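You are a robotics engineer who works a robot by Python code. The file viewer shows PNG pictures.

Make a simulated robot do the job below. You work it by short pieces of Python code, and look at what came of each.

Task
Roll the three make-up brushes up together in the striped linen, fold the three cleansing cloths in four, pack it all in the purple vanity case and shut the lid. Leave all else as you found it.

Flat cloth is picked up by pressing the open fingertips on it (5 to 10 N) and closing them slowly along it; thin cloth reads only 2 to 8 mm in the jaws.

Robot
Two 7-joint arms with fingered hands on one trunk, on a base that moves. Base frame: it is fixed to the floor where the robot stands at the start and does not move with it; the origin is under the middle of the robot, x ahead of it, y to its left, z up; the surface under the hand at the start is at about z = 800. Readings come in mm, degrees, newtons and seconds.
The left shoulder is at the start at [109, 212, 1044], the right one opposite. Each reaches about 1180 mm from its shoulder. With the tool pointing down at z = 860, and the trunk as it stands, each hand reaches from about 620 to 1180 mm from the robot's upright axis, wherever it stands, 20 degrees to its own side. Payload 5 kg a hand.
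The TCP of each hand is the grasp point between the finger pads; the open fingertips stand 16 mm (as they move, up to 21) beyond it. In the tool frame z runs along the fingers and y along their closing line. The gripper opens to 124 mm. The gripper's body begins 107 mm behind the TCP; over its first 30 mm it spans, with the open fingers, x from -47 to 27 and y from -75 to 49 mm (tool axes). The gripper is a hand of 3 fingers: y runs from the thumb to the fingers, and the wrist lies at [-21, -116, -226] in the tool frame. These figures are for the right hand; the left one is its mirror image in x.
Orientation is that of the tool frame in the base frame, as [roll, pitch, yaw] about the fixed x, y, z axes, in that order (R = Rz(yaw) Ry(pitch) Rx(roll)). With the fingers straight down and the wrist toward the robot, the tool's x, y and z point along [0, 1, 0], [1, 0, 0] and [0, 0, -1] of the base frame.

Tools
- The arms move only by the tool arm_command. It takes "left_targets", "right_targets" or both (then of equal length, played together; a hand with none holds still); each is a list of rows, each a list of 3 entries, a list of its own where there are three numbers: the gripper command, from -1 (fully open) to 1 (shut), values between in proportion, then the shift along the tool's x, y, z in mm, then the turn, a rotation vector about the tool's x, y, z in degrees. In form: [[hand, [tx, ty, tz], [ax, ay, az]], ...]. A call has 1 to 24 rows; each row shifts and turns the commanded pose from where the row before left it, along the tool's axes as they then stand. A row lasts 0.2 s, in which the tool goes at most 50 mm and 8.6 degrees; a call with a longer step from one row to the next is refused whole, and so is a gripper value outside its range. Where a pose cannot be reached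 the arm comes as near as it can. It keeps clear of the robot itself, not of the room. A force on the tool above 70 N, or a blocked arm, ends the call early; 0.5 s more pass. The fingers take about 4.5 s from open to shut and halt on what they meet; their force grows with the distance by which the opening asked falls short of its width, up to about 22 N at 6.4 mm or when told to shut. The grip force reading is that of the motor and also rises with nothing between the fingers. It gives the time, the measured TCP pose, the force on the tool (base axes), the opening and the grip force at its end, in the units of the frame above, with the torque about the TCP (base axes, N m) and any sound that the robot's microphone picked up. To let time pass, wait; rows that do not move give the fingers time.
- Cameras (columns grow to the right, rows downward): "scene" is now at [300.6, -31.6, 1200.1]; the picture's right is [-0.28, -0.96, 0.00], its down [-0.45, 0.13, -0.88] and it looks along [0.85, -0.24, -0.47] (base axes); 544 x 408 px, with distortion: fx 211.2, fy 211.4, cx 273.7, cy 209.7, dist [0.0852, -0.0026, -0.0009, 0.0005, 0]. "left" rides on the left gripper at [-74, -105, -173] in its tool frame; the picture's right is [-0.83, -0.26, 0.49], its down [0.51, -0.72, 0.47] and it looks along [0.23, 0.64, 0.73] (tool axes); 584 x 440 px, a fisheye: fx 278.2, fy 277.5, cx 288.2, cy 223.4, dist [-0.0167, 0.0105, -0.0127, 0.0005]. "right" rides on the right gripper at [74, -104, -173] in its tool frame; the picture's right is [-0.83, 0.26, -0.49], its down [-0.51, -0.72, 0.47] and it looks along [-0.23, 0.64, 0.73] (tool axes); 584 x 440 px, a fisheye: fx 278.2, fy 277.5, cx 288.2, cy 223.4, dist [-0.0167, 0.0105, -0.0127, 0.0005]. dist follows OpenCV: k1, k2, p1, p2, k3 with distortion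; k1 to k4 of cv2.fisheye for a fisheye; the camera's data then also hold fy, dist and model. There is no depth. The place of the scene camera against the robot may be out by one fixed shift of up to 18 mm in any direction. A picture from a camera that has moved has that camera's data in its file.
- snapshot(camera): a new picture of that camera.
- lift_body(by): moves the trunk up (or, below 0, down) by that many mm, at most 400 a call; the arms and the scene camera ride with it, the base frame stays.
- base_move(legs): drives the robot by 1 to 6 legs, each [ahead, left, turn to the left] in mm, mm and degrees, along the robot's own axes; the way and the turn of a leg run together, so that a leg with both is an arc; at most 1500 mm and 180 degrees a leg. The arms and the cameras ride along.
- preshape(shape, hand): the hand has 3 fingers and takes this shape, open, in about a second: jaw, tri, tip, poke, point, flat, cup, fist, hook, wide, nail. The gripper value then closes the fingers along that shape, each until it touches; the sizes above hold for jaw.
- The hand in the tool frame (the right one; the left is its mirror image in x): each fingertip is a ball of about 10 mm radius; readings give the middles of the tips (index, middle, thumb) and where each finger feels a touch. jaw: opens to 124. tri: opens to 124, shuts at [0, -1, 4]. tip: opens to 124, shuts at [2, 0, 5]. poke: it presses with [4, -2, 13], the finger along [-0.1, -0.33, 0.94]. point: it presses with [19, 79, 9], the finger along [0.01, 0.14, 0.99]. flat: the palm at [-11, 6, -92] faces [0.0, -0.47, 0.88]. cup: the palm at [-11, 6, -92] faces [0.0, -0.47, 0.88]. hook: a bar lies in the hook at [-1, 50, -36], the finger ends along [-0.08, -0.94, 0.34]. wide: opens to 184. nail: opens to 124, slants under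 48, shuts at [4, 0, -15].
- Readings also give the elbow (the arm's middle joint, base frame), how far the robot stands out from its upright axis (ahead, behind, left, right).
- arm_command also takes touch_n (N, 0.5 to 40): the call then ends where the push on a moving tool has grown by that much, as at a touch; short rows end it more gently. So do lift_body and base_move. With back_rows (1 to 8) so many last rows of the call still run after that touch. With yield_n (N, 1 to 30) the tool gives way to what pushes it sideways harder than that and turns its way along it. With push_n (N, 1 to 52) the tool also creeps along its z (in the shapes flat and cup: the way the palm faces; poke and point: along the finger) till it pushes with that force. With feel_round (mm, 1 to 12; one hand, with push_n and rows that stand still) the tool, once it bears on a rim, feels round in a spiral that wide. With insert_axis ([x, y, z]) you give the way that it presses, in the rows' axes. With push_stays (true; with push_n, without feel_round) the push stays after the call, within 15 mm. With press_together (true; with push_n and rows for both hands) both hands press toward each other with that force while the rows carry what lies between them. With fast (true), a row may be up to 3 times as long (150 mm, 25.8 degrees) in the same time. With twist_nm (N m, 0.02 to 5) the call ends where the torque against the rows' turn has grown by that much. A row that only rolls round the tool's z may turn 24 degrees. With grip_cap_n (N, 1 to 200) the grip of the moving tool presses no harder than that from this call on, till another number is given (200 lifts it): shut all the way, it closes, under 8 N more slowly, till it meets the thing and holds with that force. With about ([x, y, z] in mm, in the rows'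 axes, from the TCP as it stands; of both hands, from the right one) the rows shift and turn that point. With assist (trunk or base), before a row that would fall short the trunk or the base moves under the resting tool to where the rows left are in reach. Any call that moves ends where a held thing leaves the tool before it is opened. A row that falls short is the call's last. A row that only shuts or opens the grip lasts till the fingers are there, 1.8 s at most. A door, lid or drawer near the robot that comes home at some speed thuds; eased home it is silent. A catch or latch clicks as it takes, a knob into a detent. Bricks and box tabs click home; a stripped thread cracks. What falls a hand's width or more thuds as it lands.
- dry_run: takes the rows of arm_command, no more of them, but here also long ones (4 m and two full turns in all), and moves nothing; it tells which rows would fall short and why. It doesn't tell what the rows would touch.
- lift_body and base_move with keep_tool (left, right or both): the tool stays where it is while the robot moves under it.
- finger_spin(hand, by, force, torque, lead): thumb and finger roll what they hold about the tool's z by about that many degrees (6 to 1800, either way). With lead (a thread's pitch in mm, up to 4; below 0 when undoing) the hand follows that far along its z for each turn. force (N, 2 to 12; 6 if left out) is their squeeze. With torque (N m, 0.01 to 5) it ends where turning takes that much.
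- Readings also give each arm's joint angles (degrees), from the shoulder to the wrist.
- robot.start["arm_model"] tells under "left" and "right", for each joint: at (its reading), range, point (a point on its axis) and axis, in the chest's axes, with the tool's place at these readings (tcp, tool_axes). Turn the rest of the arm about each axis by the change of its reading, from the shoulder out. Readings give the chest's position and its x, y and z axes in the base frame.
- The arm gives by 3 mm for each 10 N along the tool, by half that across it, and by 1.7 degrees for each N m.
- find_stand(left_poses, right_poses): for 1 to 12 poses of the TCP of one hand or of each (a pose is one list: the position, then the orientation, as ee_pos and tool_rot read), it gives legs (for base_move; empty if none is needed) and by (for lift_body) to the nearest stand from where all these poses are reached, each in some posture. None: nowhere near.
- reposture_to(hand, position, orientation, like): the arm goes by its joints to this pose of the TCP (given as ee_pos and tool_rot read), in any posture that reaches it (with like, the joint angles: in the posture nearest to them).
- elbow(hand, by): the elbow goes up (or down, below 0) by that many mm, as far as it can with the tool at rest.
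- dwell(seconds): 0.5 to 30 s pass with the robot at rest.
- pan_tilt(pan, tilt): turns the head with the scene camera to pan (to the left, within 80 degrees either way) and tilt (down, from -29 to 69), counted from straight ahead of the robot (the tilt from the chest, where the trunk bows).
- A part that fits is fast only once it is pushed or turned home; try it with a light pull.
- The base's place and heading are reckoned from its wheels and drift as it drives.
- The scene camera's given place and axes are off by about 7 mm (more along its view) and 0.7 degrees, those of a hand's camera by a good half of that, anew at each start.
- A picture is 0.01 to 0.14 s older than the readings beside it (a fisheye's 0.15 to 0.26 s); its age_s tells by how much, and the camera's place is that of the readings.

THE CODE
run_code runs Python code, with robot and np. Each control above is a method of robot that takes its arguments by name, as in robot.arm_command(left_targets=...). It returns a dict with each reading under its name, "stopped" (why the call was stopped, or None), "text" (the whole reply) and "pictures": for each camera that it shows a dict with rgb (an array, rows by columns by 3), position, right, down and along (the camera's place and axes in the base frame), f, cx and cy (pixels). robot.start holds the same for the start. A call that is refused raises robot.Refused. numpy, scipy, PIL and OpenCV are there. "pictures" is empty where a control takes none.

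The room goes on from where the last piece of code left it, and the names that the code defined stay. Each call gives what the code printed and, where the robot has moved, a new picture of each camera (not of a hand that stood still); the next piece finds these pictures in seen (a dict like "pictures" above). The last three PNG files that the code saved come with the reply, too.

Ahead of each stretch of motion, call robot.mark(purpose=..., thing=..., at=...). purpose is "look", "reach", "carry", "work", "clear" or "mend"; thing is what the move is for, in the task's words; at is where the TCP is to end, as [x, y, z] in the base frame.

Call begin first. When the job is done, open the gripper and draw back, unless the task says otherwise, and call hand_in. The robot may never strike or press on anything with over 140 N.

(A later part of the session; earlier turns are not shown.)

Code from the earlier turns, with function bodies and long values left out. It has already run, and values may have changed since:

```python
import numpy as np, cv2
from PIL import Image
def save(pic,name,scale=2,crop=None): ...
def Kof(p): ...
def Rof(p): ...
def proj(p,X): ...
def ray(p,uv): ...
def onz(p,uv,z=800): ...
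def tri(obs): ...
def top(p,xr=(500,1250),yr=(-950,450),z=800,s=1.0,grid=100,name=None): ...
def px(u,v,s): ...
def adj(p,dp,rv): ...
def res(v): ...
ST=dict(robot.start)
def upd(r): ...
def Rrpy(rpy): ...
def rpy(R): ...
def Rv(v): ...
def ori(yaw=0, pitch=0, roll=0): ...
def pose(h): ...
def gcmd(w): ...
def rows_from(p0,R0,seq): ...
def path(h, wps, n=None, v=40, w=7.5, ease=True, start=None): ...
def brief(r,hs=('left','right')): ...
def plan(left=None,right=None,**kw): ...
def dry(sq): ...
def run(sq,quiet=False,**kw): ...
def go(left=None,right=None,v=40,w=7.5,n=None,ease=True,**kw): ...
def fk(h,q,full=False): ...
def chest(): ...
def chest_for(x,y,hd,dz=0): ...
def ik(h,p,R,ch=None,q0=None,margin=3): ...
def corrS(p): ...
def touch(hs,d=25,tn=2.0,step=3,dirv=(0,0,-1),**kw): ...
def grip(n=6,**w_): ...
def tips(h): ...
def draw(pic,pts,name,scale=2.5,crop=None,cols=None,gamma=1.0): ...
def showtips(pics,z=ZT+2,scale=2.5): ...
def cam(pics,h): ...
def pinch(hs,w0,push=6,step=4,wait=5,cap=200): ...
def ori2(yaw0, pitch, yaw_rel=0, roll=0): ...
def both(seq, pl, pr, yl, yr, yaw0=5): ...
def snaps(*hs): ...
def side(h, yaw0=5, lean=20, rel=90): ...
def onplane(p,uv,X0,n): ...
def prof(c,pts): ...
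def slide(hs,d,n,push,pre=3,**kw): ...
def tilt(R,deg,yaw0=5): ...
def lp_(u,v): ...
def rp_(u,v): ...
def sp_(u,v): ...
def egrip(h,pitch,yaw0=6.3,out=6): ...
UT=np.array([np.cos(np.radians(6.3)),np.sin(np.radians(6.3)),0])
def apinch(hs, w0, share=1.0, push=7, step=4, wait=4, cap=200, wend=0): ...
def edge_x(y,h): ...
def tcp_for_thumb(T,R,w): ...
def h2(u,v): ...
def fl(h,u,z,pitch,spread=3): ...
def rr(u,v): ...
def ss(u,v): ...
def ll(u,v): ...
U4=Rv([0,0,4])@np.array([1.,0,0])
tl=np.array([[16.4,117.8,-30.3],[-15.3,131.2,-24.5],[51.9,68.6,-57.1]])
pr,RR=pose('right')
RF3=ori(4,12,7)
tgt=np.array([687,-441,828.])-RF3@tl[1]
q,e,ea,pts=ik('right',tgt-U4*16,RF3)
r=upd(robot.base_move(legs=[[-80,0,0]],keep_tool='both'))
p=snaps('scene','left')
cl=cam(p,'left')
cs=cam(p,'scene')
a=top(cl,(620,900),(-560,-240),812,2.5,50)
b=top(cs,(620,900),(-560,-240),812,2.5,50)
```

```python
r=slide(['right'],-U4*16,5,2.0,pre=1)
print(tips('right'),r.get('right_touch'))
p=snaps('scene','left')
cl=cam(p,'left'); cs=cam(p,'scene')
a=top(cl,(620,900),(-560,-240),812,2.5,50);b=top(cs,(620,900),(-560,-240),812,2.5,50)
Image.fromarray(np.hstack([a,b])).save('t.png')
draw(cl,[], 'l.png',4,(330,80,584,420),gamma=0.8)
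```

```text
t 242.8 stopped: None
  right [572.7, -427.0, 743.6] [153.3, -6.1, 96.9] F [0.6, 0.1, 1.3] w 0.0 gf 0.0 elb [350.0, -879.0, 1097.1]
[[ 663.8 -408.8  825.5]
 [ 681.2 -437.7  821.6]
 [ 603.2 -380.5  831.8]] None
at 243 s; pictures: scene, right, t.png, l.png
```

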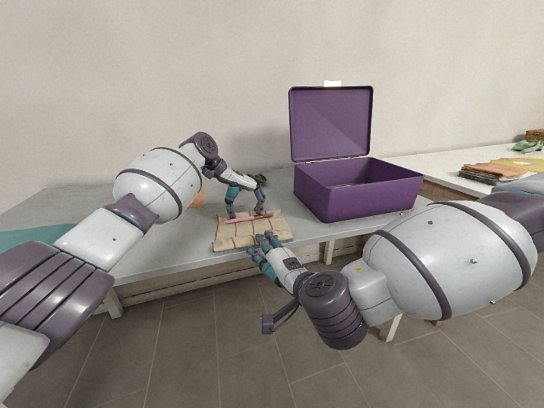

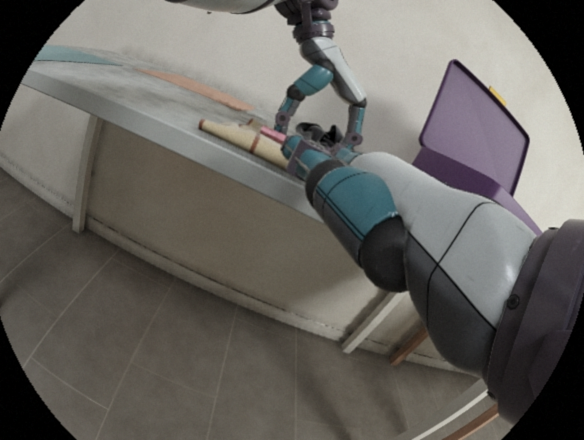

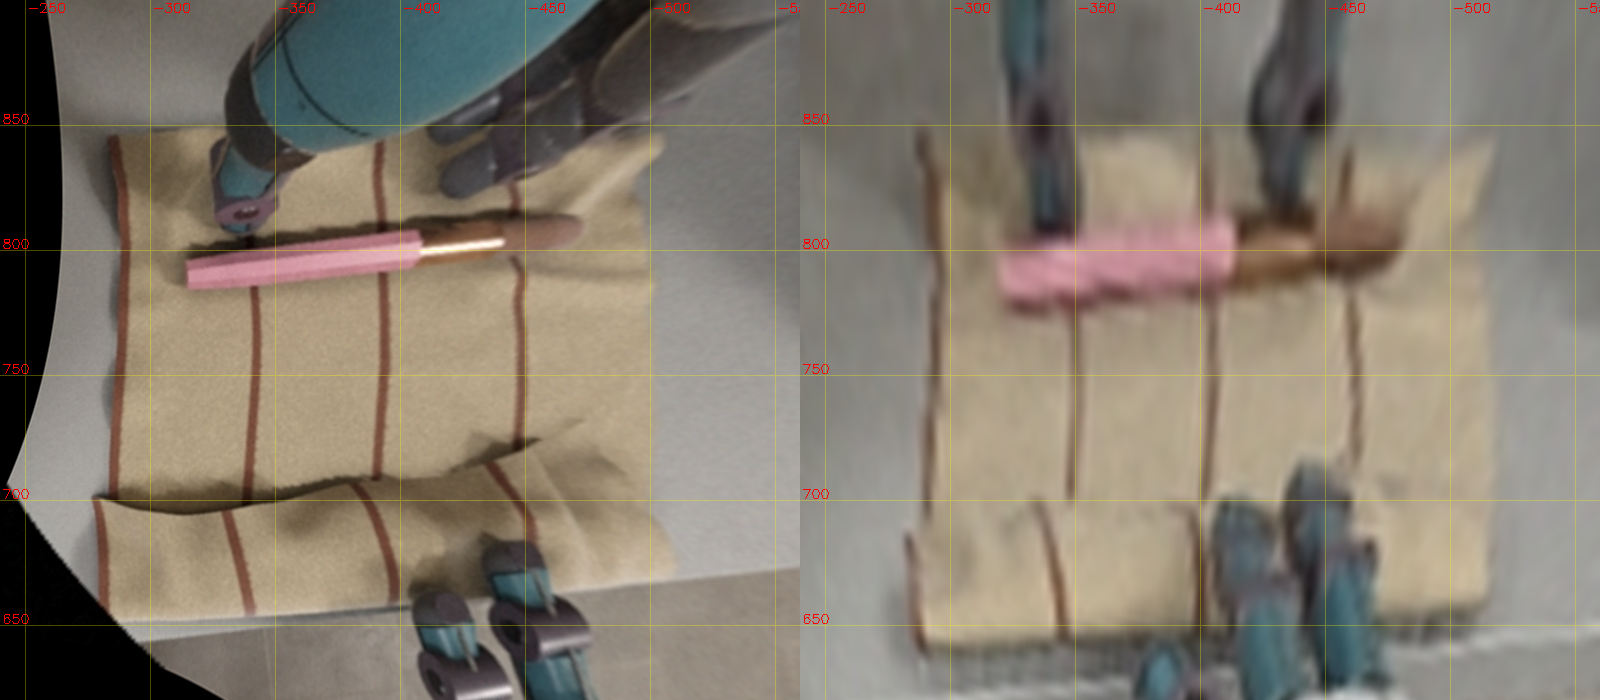

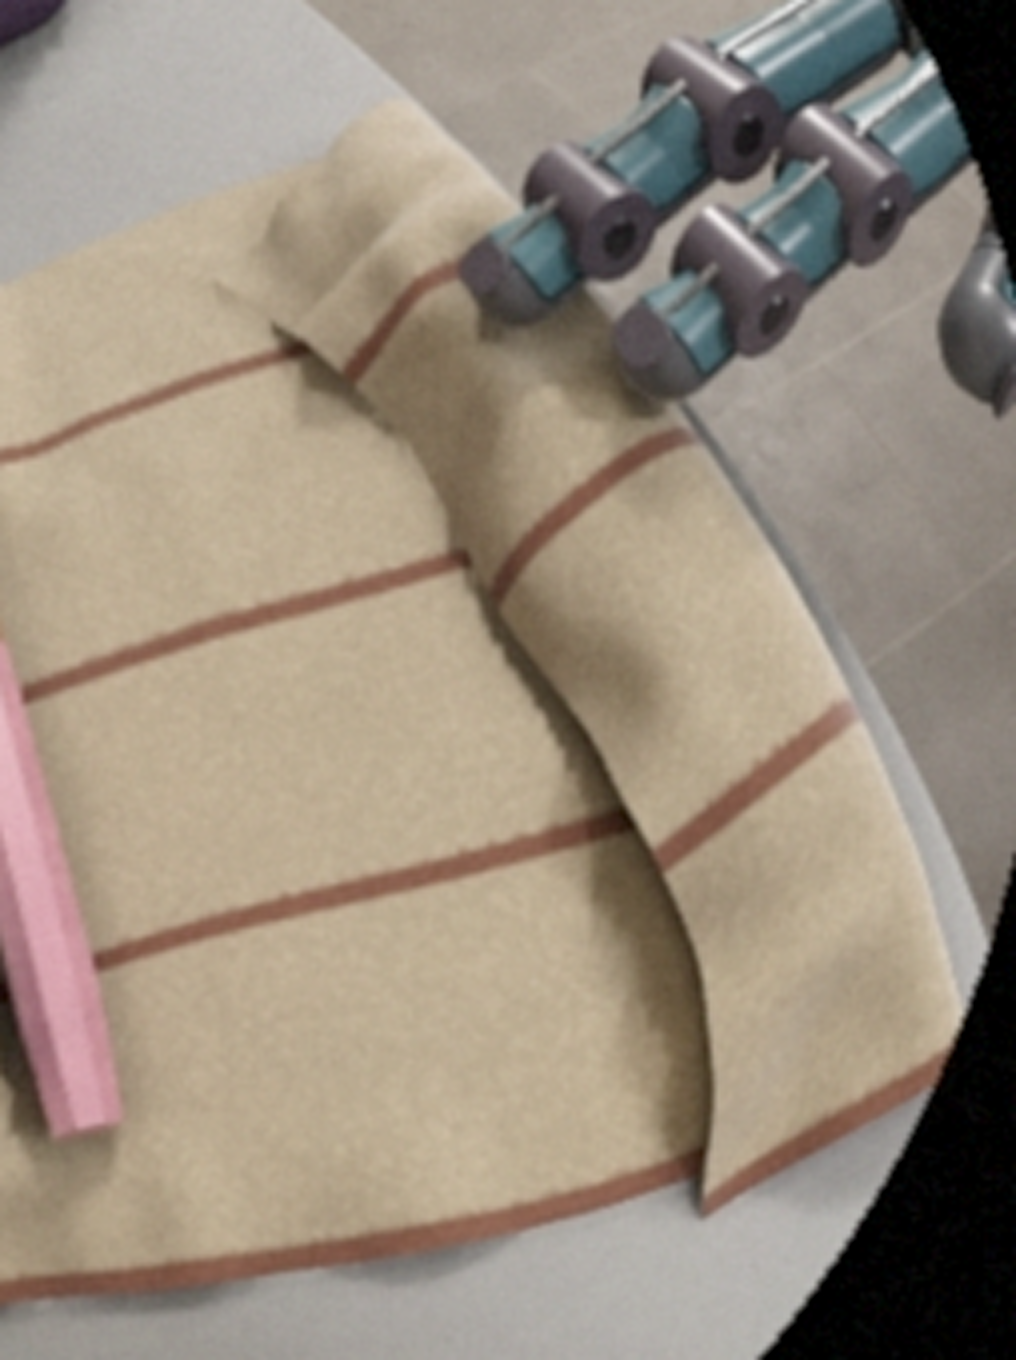

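```python
pl,RL=pose('left')
RLh=ori(11-90,1.5)
r=go(left=[([pl[0],pl[1],817.5],RL),(np.r_[(pl-UT*25)[:2],817],RL),(np.r_[(pl-UT*58)[:2],816.5],RLh)],v=10,w=3)
print(tips('left'))
p=snaps('scene','left')
cl=cam(p,'left'); cs=cam(p,'scene')
a=top(cl,(620,900),(-560,-240),806,2.5,50);b=top(cs,(620,900),(-560,-240),806,2.5,50)
Image.fromarray(np.hstack([a,b])).save('t.png')
save(p['left'],'l.png',2)
```

```text
t 244.9 stopped: None
  left [777.7, -392.0, 813.4] [177.9, 0.1, 11.4] F [0.1, 0.0, 0.2] w 79.4 gf 0.1 elb [406.9, -58.9, 900.2]
[[ 778.8 -441.7  810.7]
 [ 802.7 -437.5  810.5]
 [ 768.4 -341.6  807.4]]
at 245 s; pictures: scene, left, t.png, l.png
```

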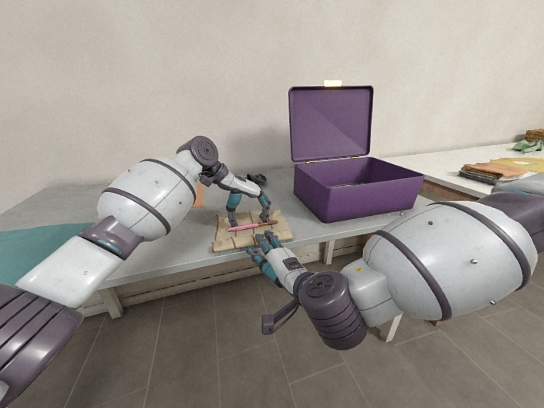

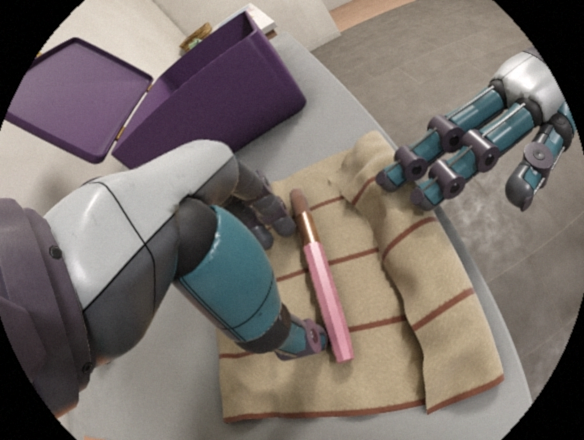

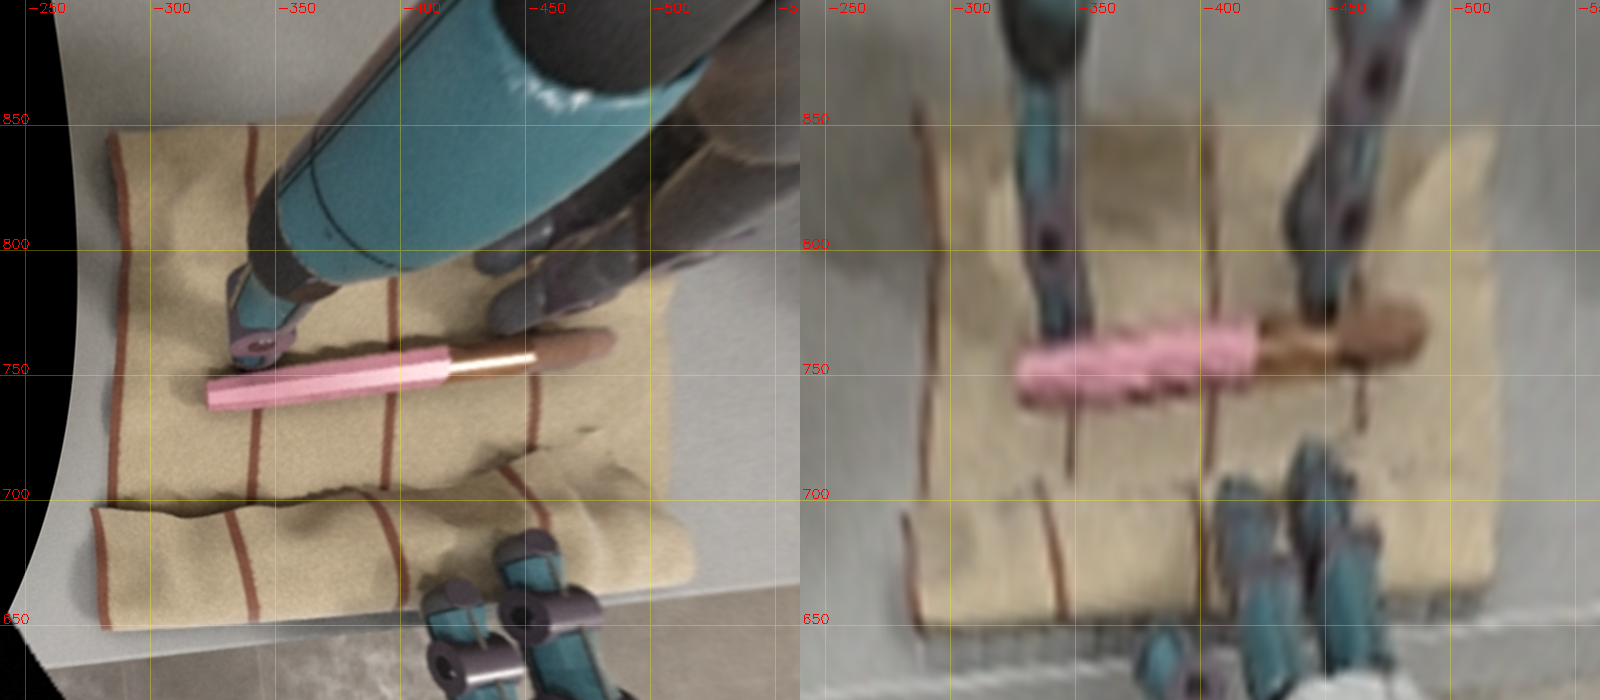

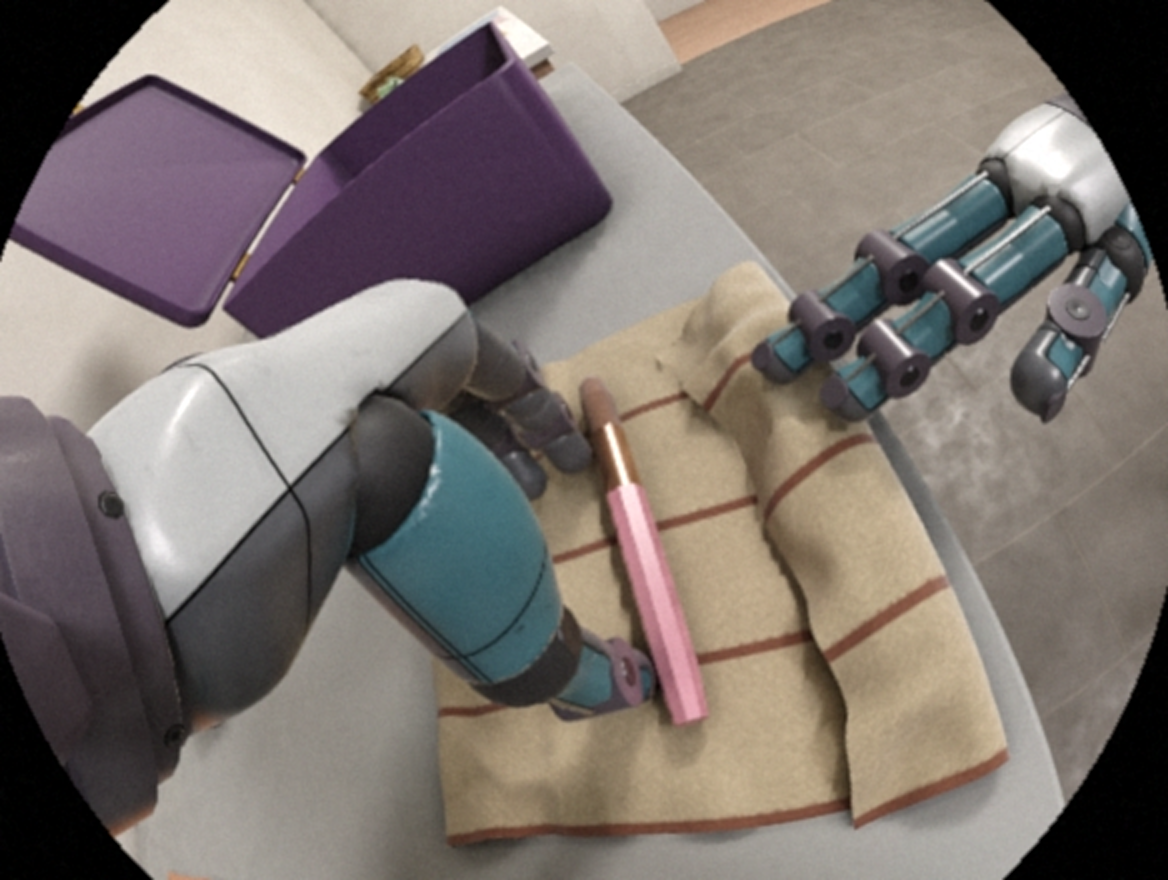

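```python
pl,RL=pose('left')
RLp=ori(5-90,1.0)
r=go(left=[(pl+[8,0,8],RL,gcmd(46)),([818,-406,826],RLp),([823,-408,824],RLp),([823,-408,817],RLp)],n=8)
r=apinch(['left'],46,0,push=7,wait=3)
p=snaps('scene','left')
cl=cam(p,'left'); cs=cam(p,'scene')
draw(cs,[], 's.png',8,(190,180,320,280),gamma=0.8)
save(p['left'],'l.png',2)
```

```text
t 247.1 stopped: None
  left [823.2, -408.1, 817.1] [179.2, 0.1, 4.7] F [-0.1, 0.2, 0.2] w 45.8 gf 0.1 elb [429.1, -131.0, 958.9]
t 252.2 stopped: None
  left [823.2, -408.2, 809.9] [178.9, 0.1, 4.7] F [0.0, 0.6, 6.6] w 9.2 gf 21.5 elb [428.0, -132.1, 954.9]
[[-8.4, 13.0, 2.6], [15.4, 8.2, 0.0], [-0.2, -5.6, 1.3]] [[-14.1, 11.8, 14.7], None, None]
at 252 s; pictures: scene, left, s.png, l.png
```

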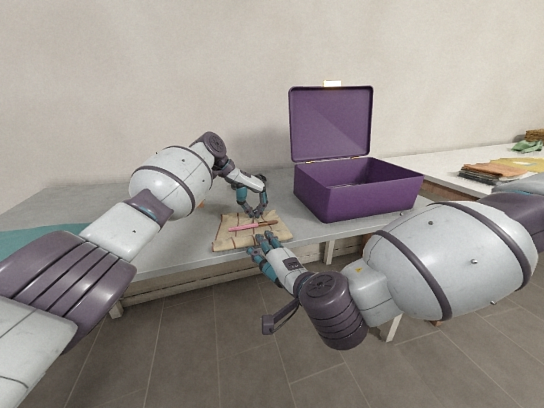

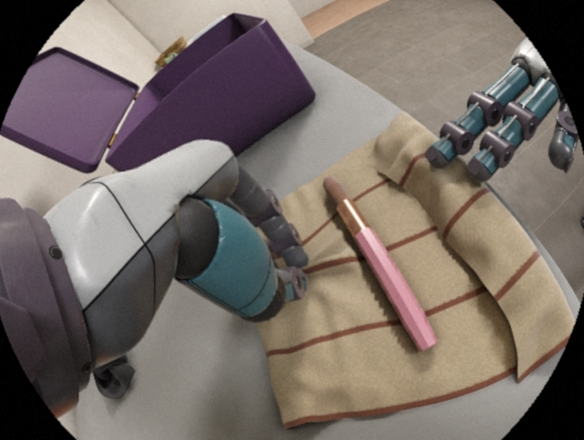

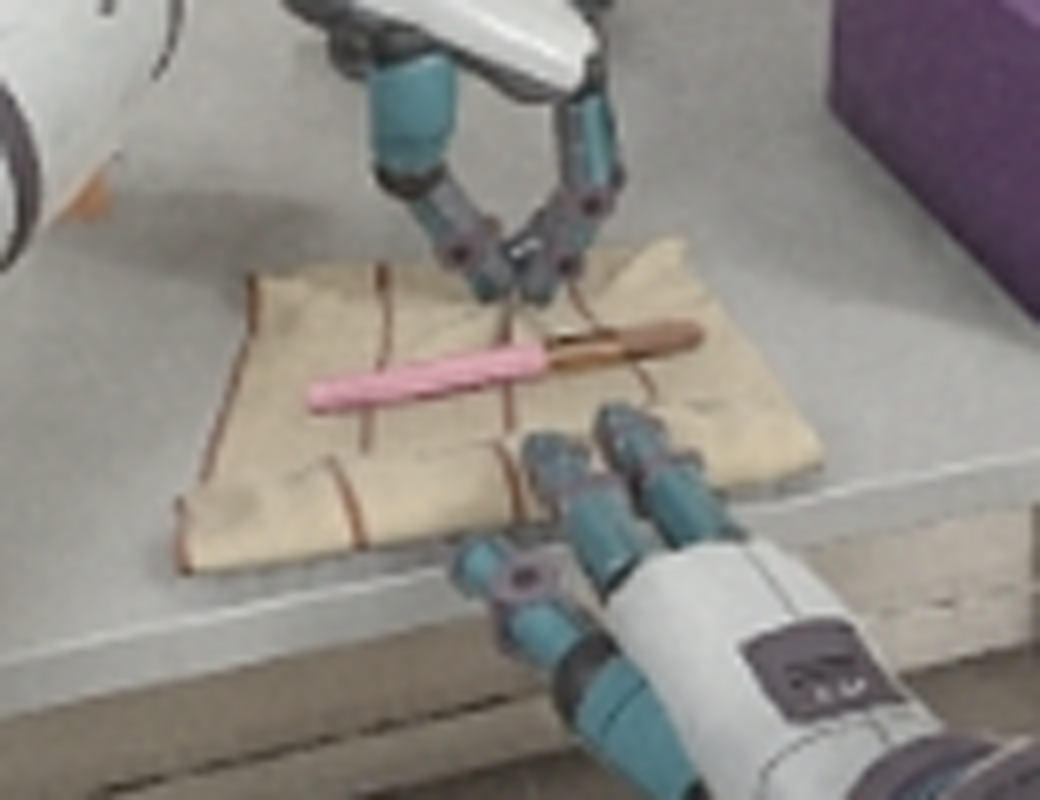

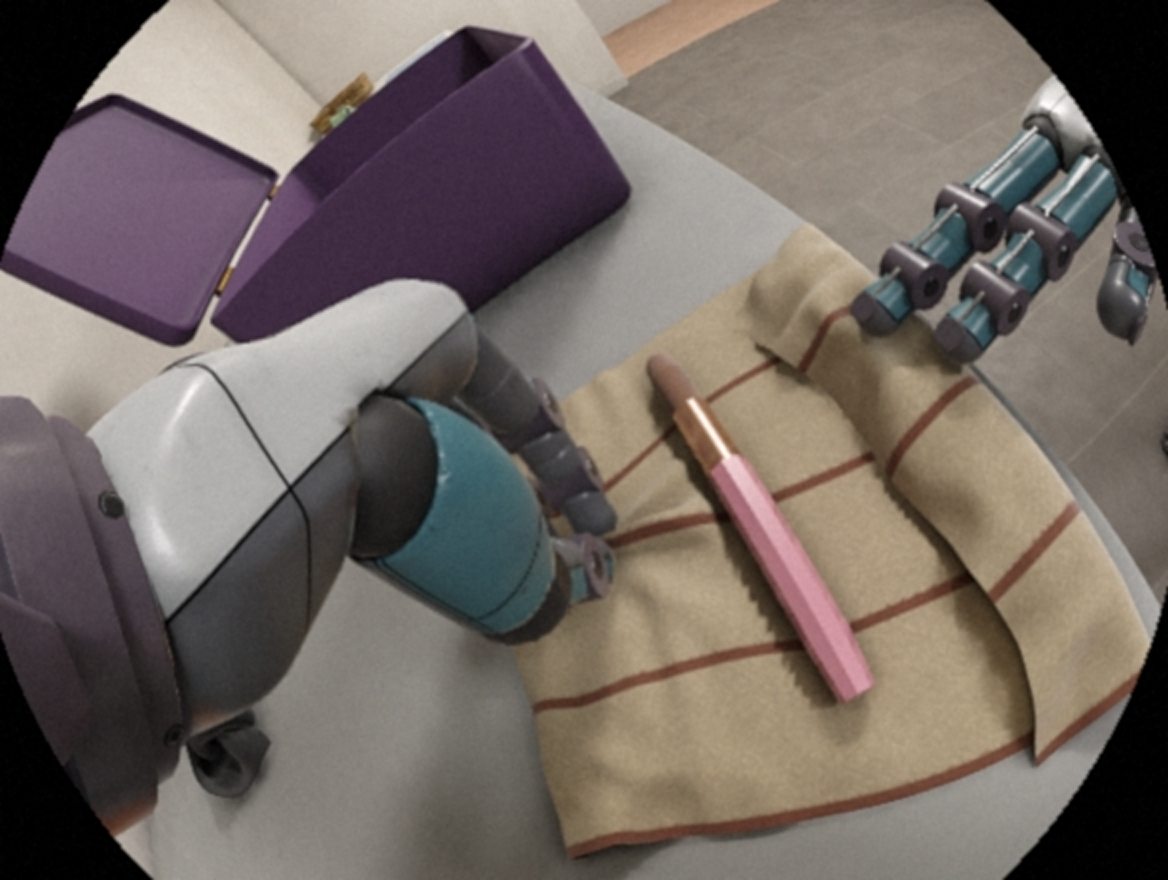

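```python
pl,RL=pose('left')
r=go(left=[([pl[0]+1,pl[1],817],RL),(np.r_[(pl+U4*18)[:2],818],RL)],n=6)
brief(r,['right']); print(r['left_fingertips'],tips('right'),r.get('right_touch'))
p=snaps('scene','left')
cl=cam(p,'left'); cs=cam(p,'scene')
a=top(cl,(620,900),(-560,-240),810,2.5,50);b=top(cs,(620,900),(-560,-240),810,2.5,50)
Image.fromarray(np.hstack([a,b])).save('t.png')
draw(cl,[], 'l.png',4,(300,80,584,420),gamma=0.8)
```

```text
t 254.0 stopped: None
  left [841.1, -406.6, 814.2] [179.0, 0.1, 4.7] F [-1.1, -0.1, 0.0] w 5.7 gf 22.1 elb [433.0, -151.0, 990.0]
t 254.0 stopped: None
  right [572.8, -427.4, 742.9] [153.4, -6.0, 96.9] F [0.9, 0.2, 1.9] w 0.0 gf 0.1 elb [349.9, -880.2, 1095.9]
[[-9.1, 11.7, 4.0], [15.9, 8.2, 2.0], [-0.6, -4.9, 1.4]] [[ 664.  -409.   824.7]
 [ 682.7 -438.1  821.7]
 [ 603.4 -380.8  831. ]] None
at 254 s; pictures: scene, left, t.png, l.png
```

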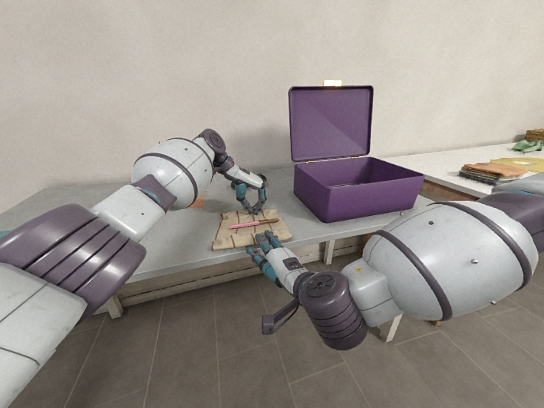

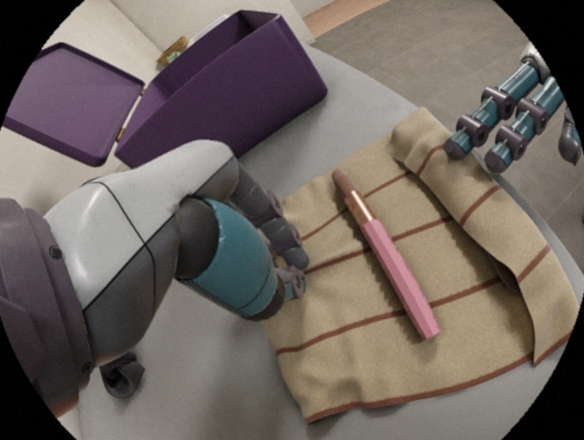

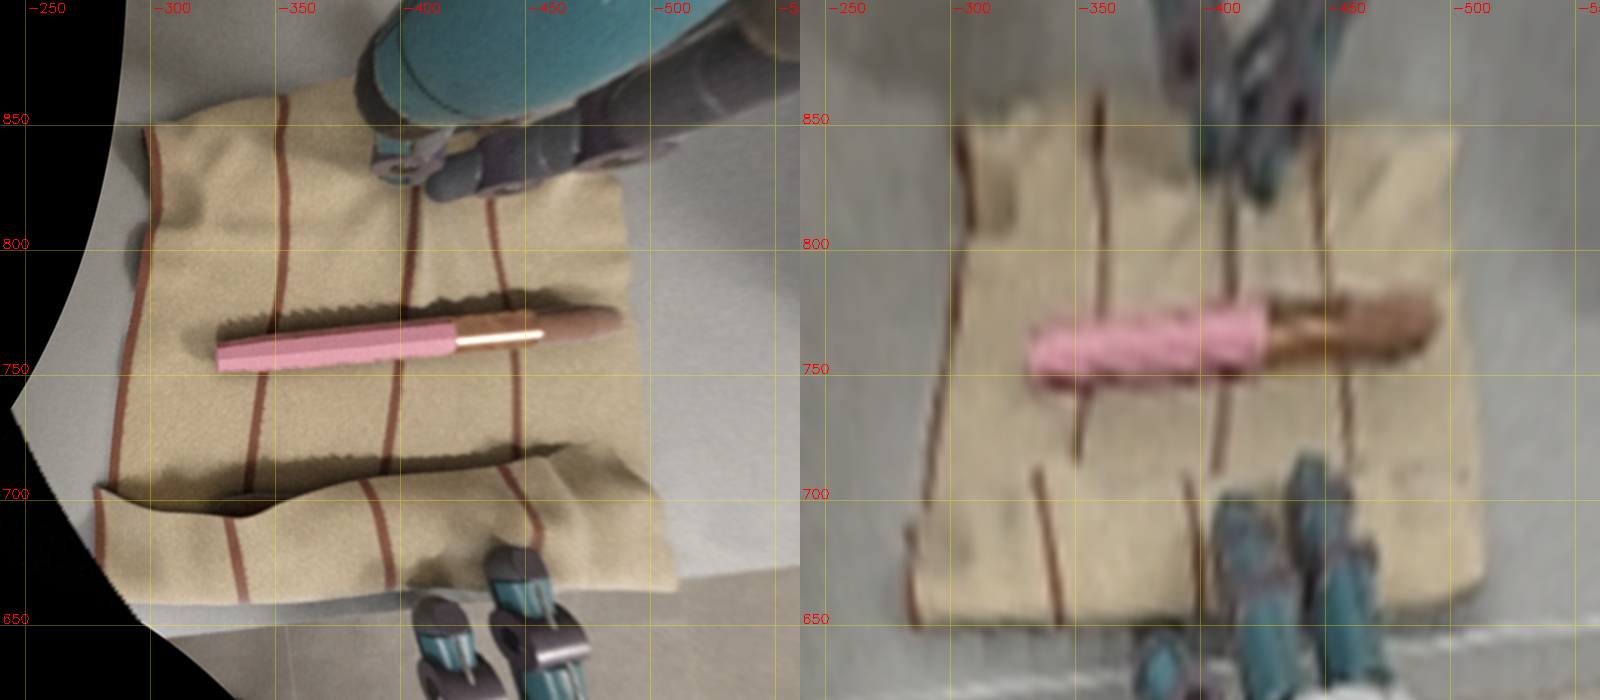

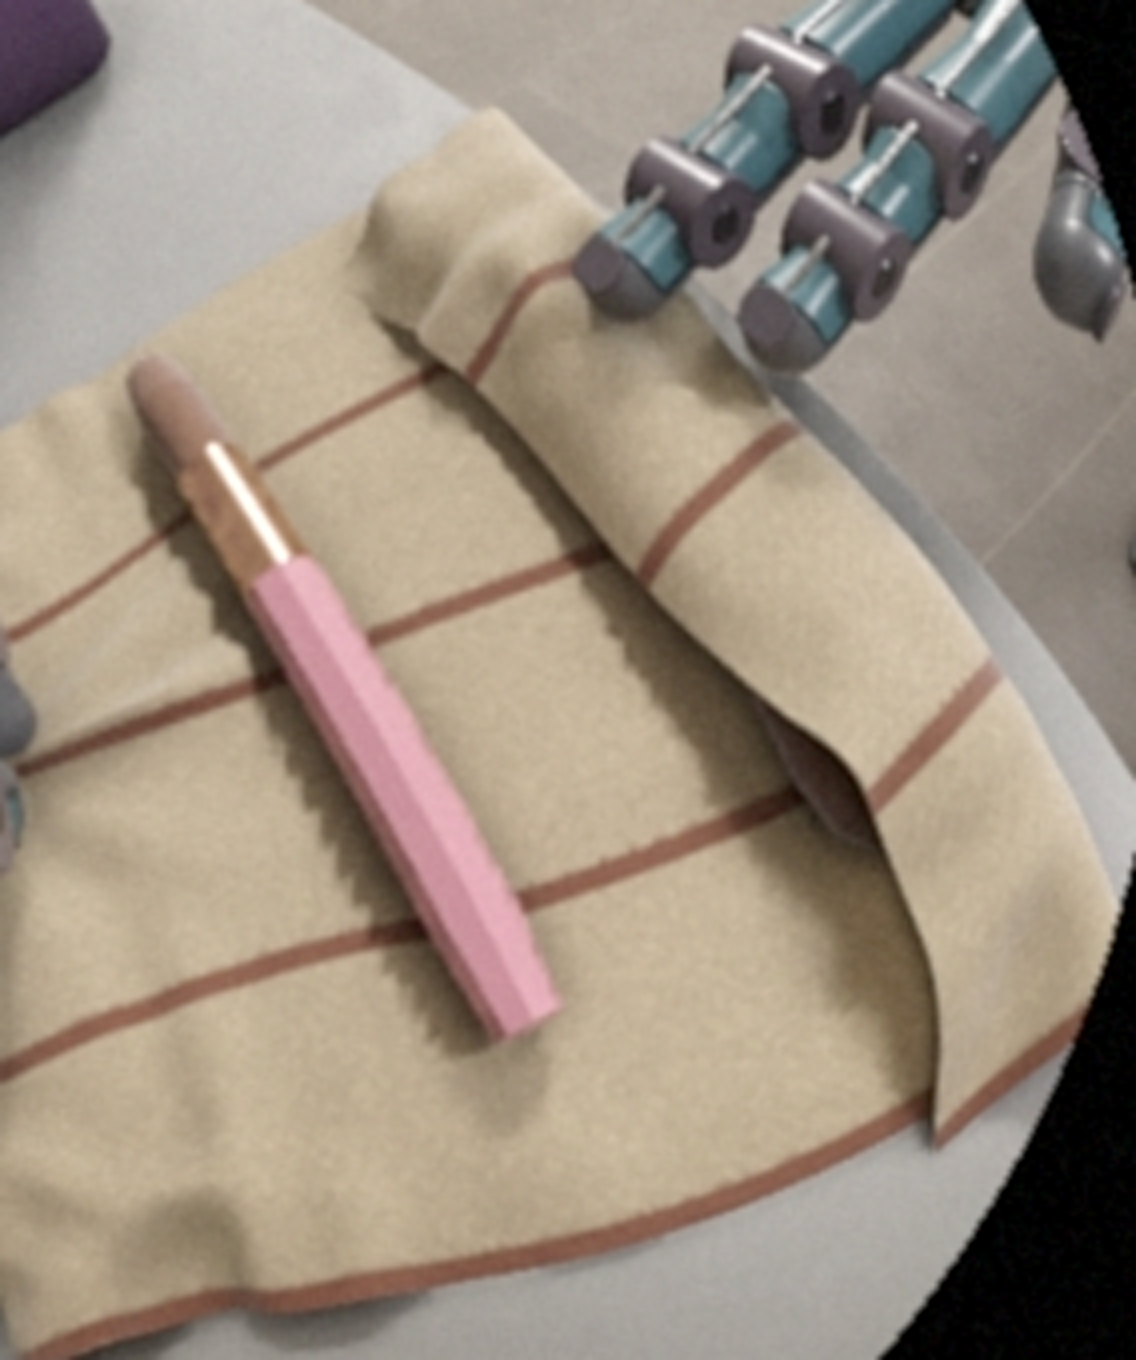

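```python
pl,RL=pose('left'); pr,RR=pose('right')
r=go(left=[(np.r_[(pl+U4*63)[:2],817],RL)],right=[(pr+U4*60+[0,0,0.3],RR)],n=8)
print(r['left_fingertips'],tips('right'),r.get('right_touch'))
p=snaps('scene','left')
cl=cam(p,'left'); cs=cam(p,'scene')
a=top(cl,(660,940),(-560,-240),810,2.5,50);b=top(cs,(660,940),(-560,-240),810,2.5,50)
Image.fromarray(np.hstack([a,b])).save('t.png')
draw(cl,[], 'l.png',4,(300,80,584,420),gamma=0.8)
```

```text
t 255.3 stopped: None
  left [856.6, -405.5, 814.8] [178.8, 0.0, 4.7] F [-1.4, 0.1, -0.2] w 5.7 gf 21.9 elb [430.0, -222.0, 1047.1]
  right [595.4, -425.8, 742.8] [153.4, -6.0, 96.9] F [0.6, -0.5, 1.8] w 0.0 gf 0.0 elb [353.8, -875.1, 1099.3]
[[-9.1, 11.7, 4.0], [15.9, 8.2, 2.0], [-0.6, -4.9, 1.4]] [[ 686.6 -407.4  824.6]
 [ 703.6 -436.1  820.2]
 [ 626.  -379.2  830.9]] None
at 256 s; pictures: scene, right, left, t.png, l.png
```

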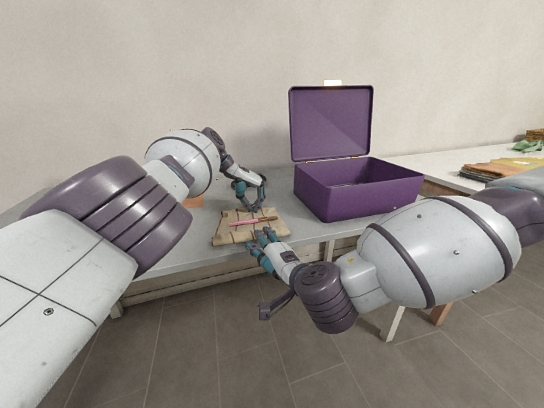

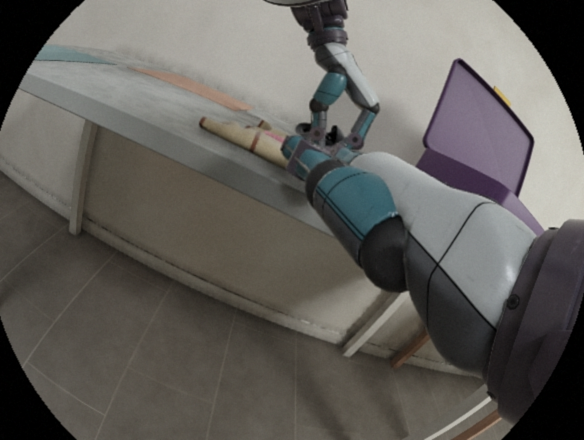

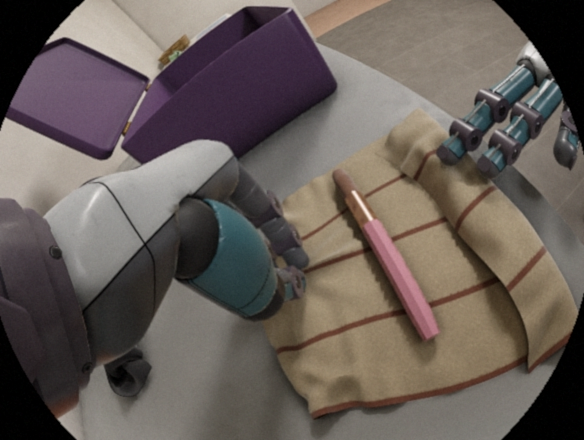

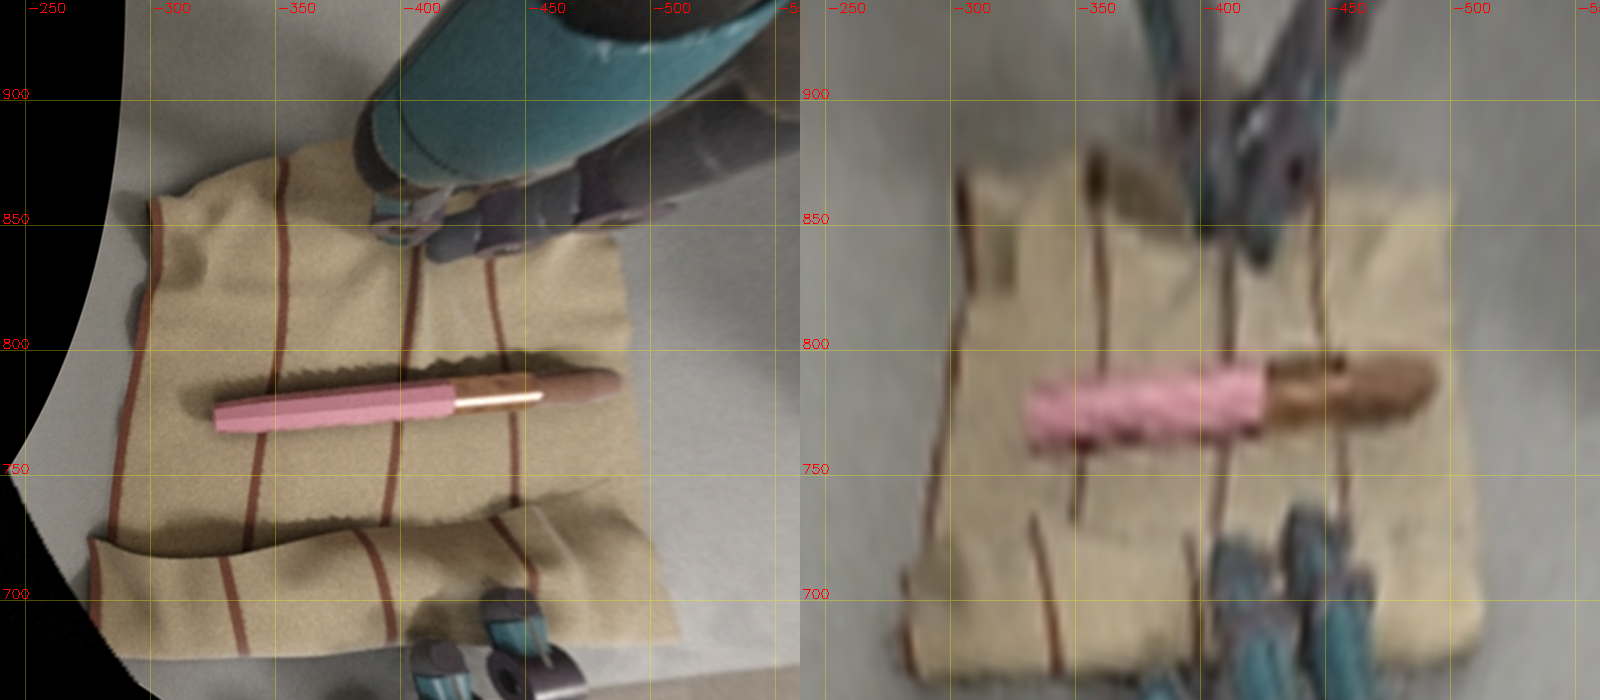

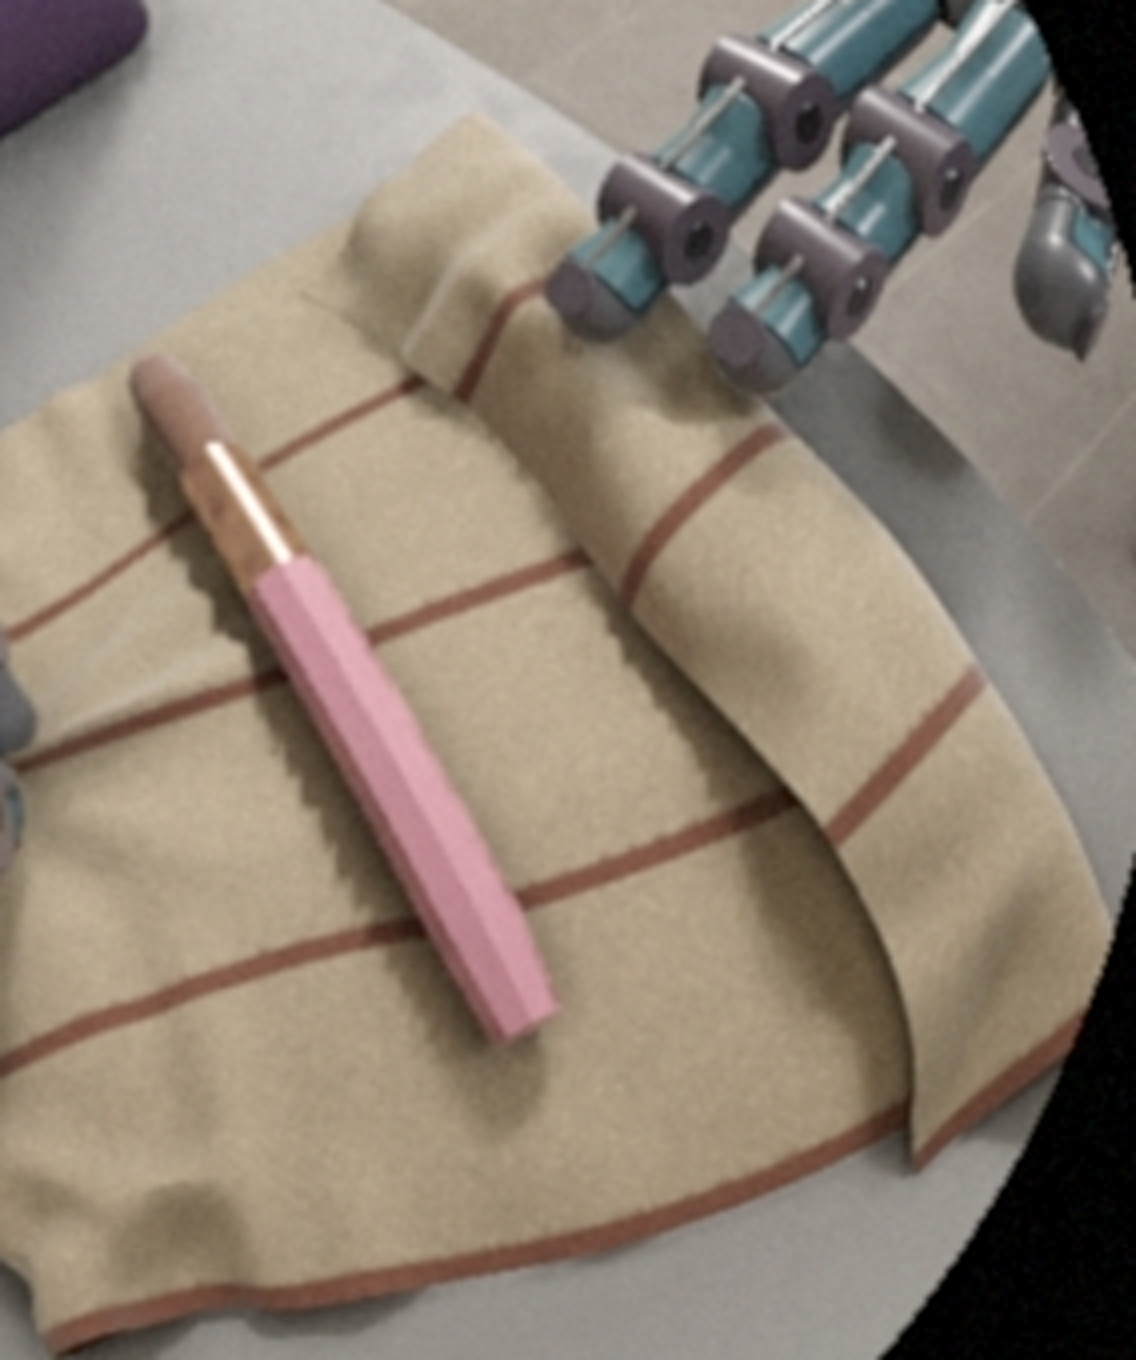

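```python
def ok(sq):
    rw={h:rows_from(*pose(h),s) for h,s in sq.items()}
    n=len(next(iter(rw.values())))
    if n>24:
        k=int(np.ceil(n/24)); sq={h:[s[i] for i in sorted(set(list(range(k-1,n,k))+[n-1]))][:24] for h,s in sq.items()}
        rw={h:rows_from(*pose(h),s) for h,s in sq.items()}
    t=robot.dry_run(**{h+'_targets':x for h,x in rw.items()})['text']
    good=t.startswith('every row is in reach')
    if not good: print(t)
    return good
def go(left=None,right=None,v=40,w=7.5,n=None,ease=True,**kw):
    sq=plan(left,right,v=v,w=w,n=n,ease=ease)
    if not ok(sq): raise RuntimeError('out of reach, nothing moved')
    return run(sq,**kw)
r=upd(robot.base_move(legs=[[45,0,0]]))
brief(r,['left','right']); print(ST['robot x, y, heading'],ST['right_joint angles'],ST['left_joint angles'])
p=snaps('scene','left')
cl=cam(p,'left'); cs=cam(p,'scene')
a=top(cl,(680,960),(-560,-240),810,2.5,50);b=top(cs,(680,960),(-560,-240),810,2.5,50)
Image.fromarray(np.hstack([a,b])).save('t.png')
draw(cl,[], 'l.png',4,(300,80,584,420),gamma=0.8)
```

```text
t 257.4 stopped: None
  left [902.5, -401.4, 814.3] [179.2, -0.1, 4.7] F [-0.2, 0.4, 0.2] w 4.0 gf 22.0 elb [473.9, -222.1, 1050.0]
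  right [640.9, -421.8, 742.6] [153.3, -6.1, 96.9] F [0.7, 0.0, 1.5] w 0.0 gf 0.1 elb [398.8, -871.0, 1098.1]
[-88.1, -355.2, 5.0] [-38.5, 130.6, 50.7, 132.6, 5.5, -69.2, 117.6] [126.3, -12.2, -51.9, 5.4, 88.0, -81.3, -76.5]
at 258 s; pictures: scene, right, left, t.png, l.png
```

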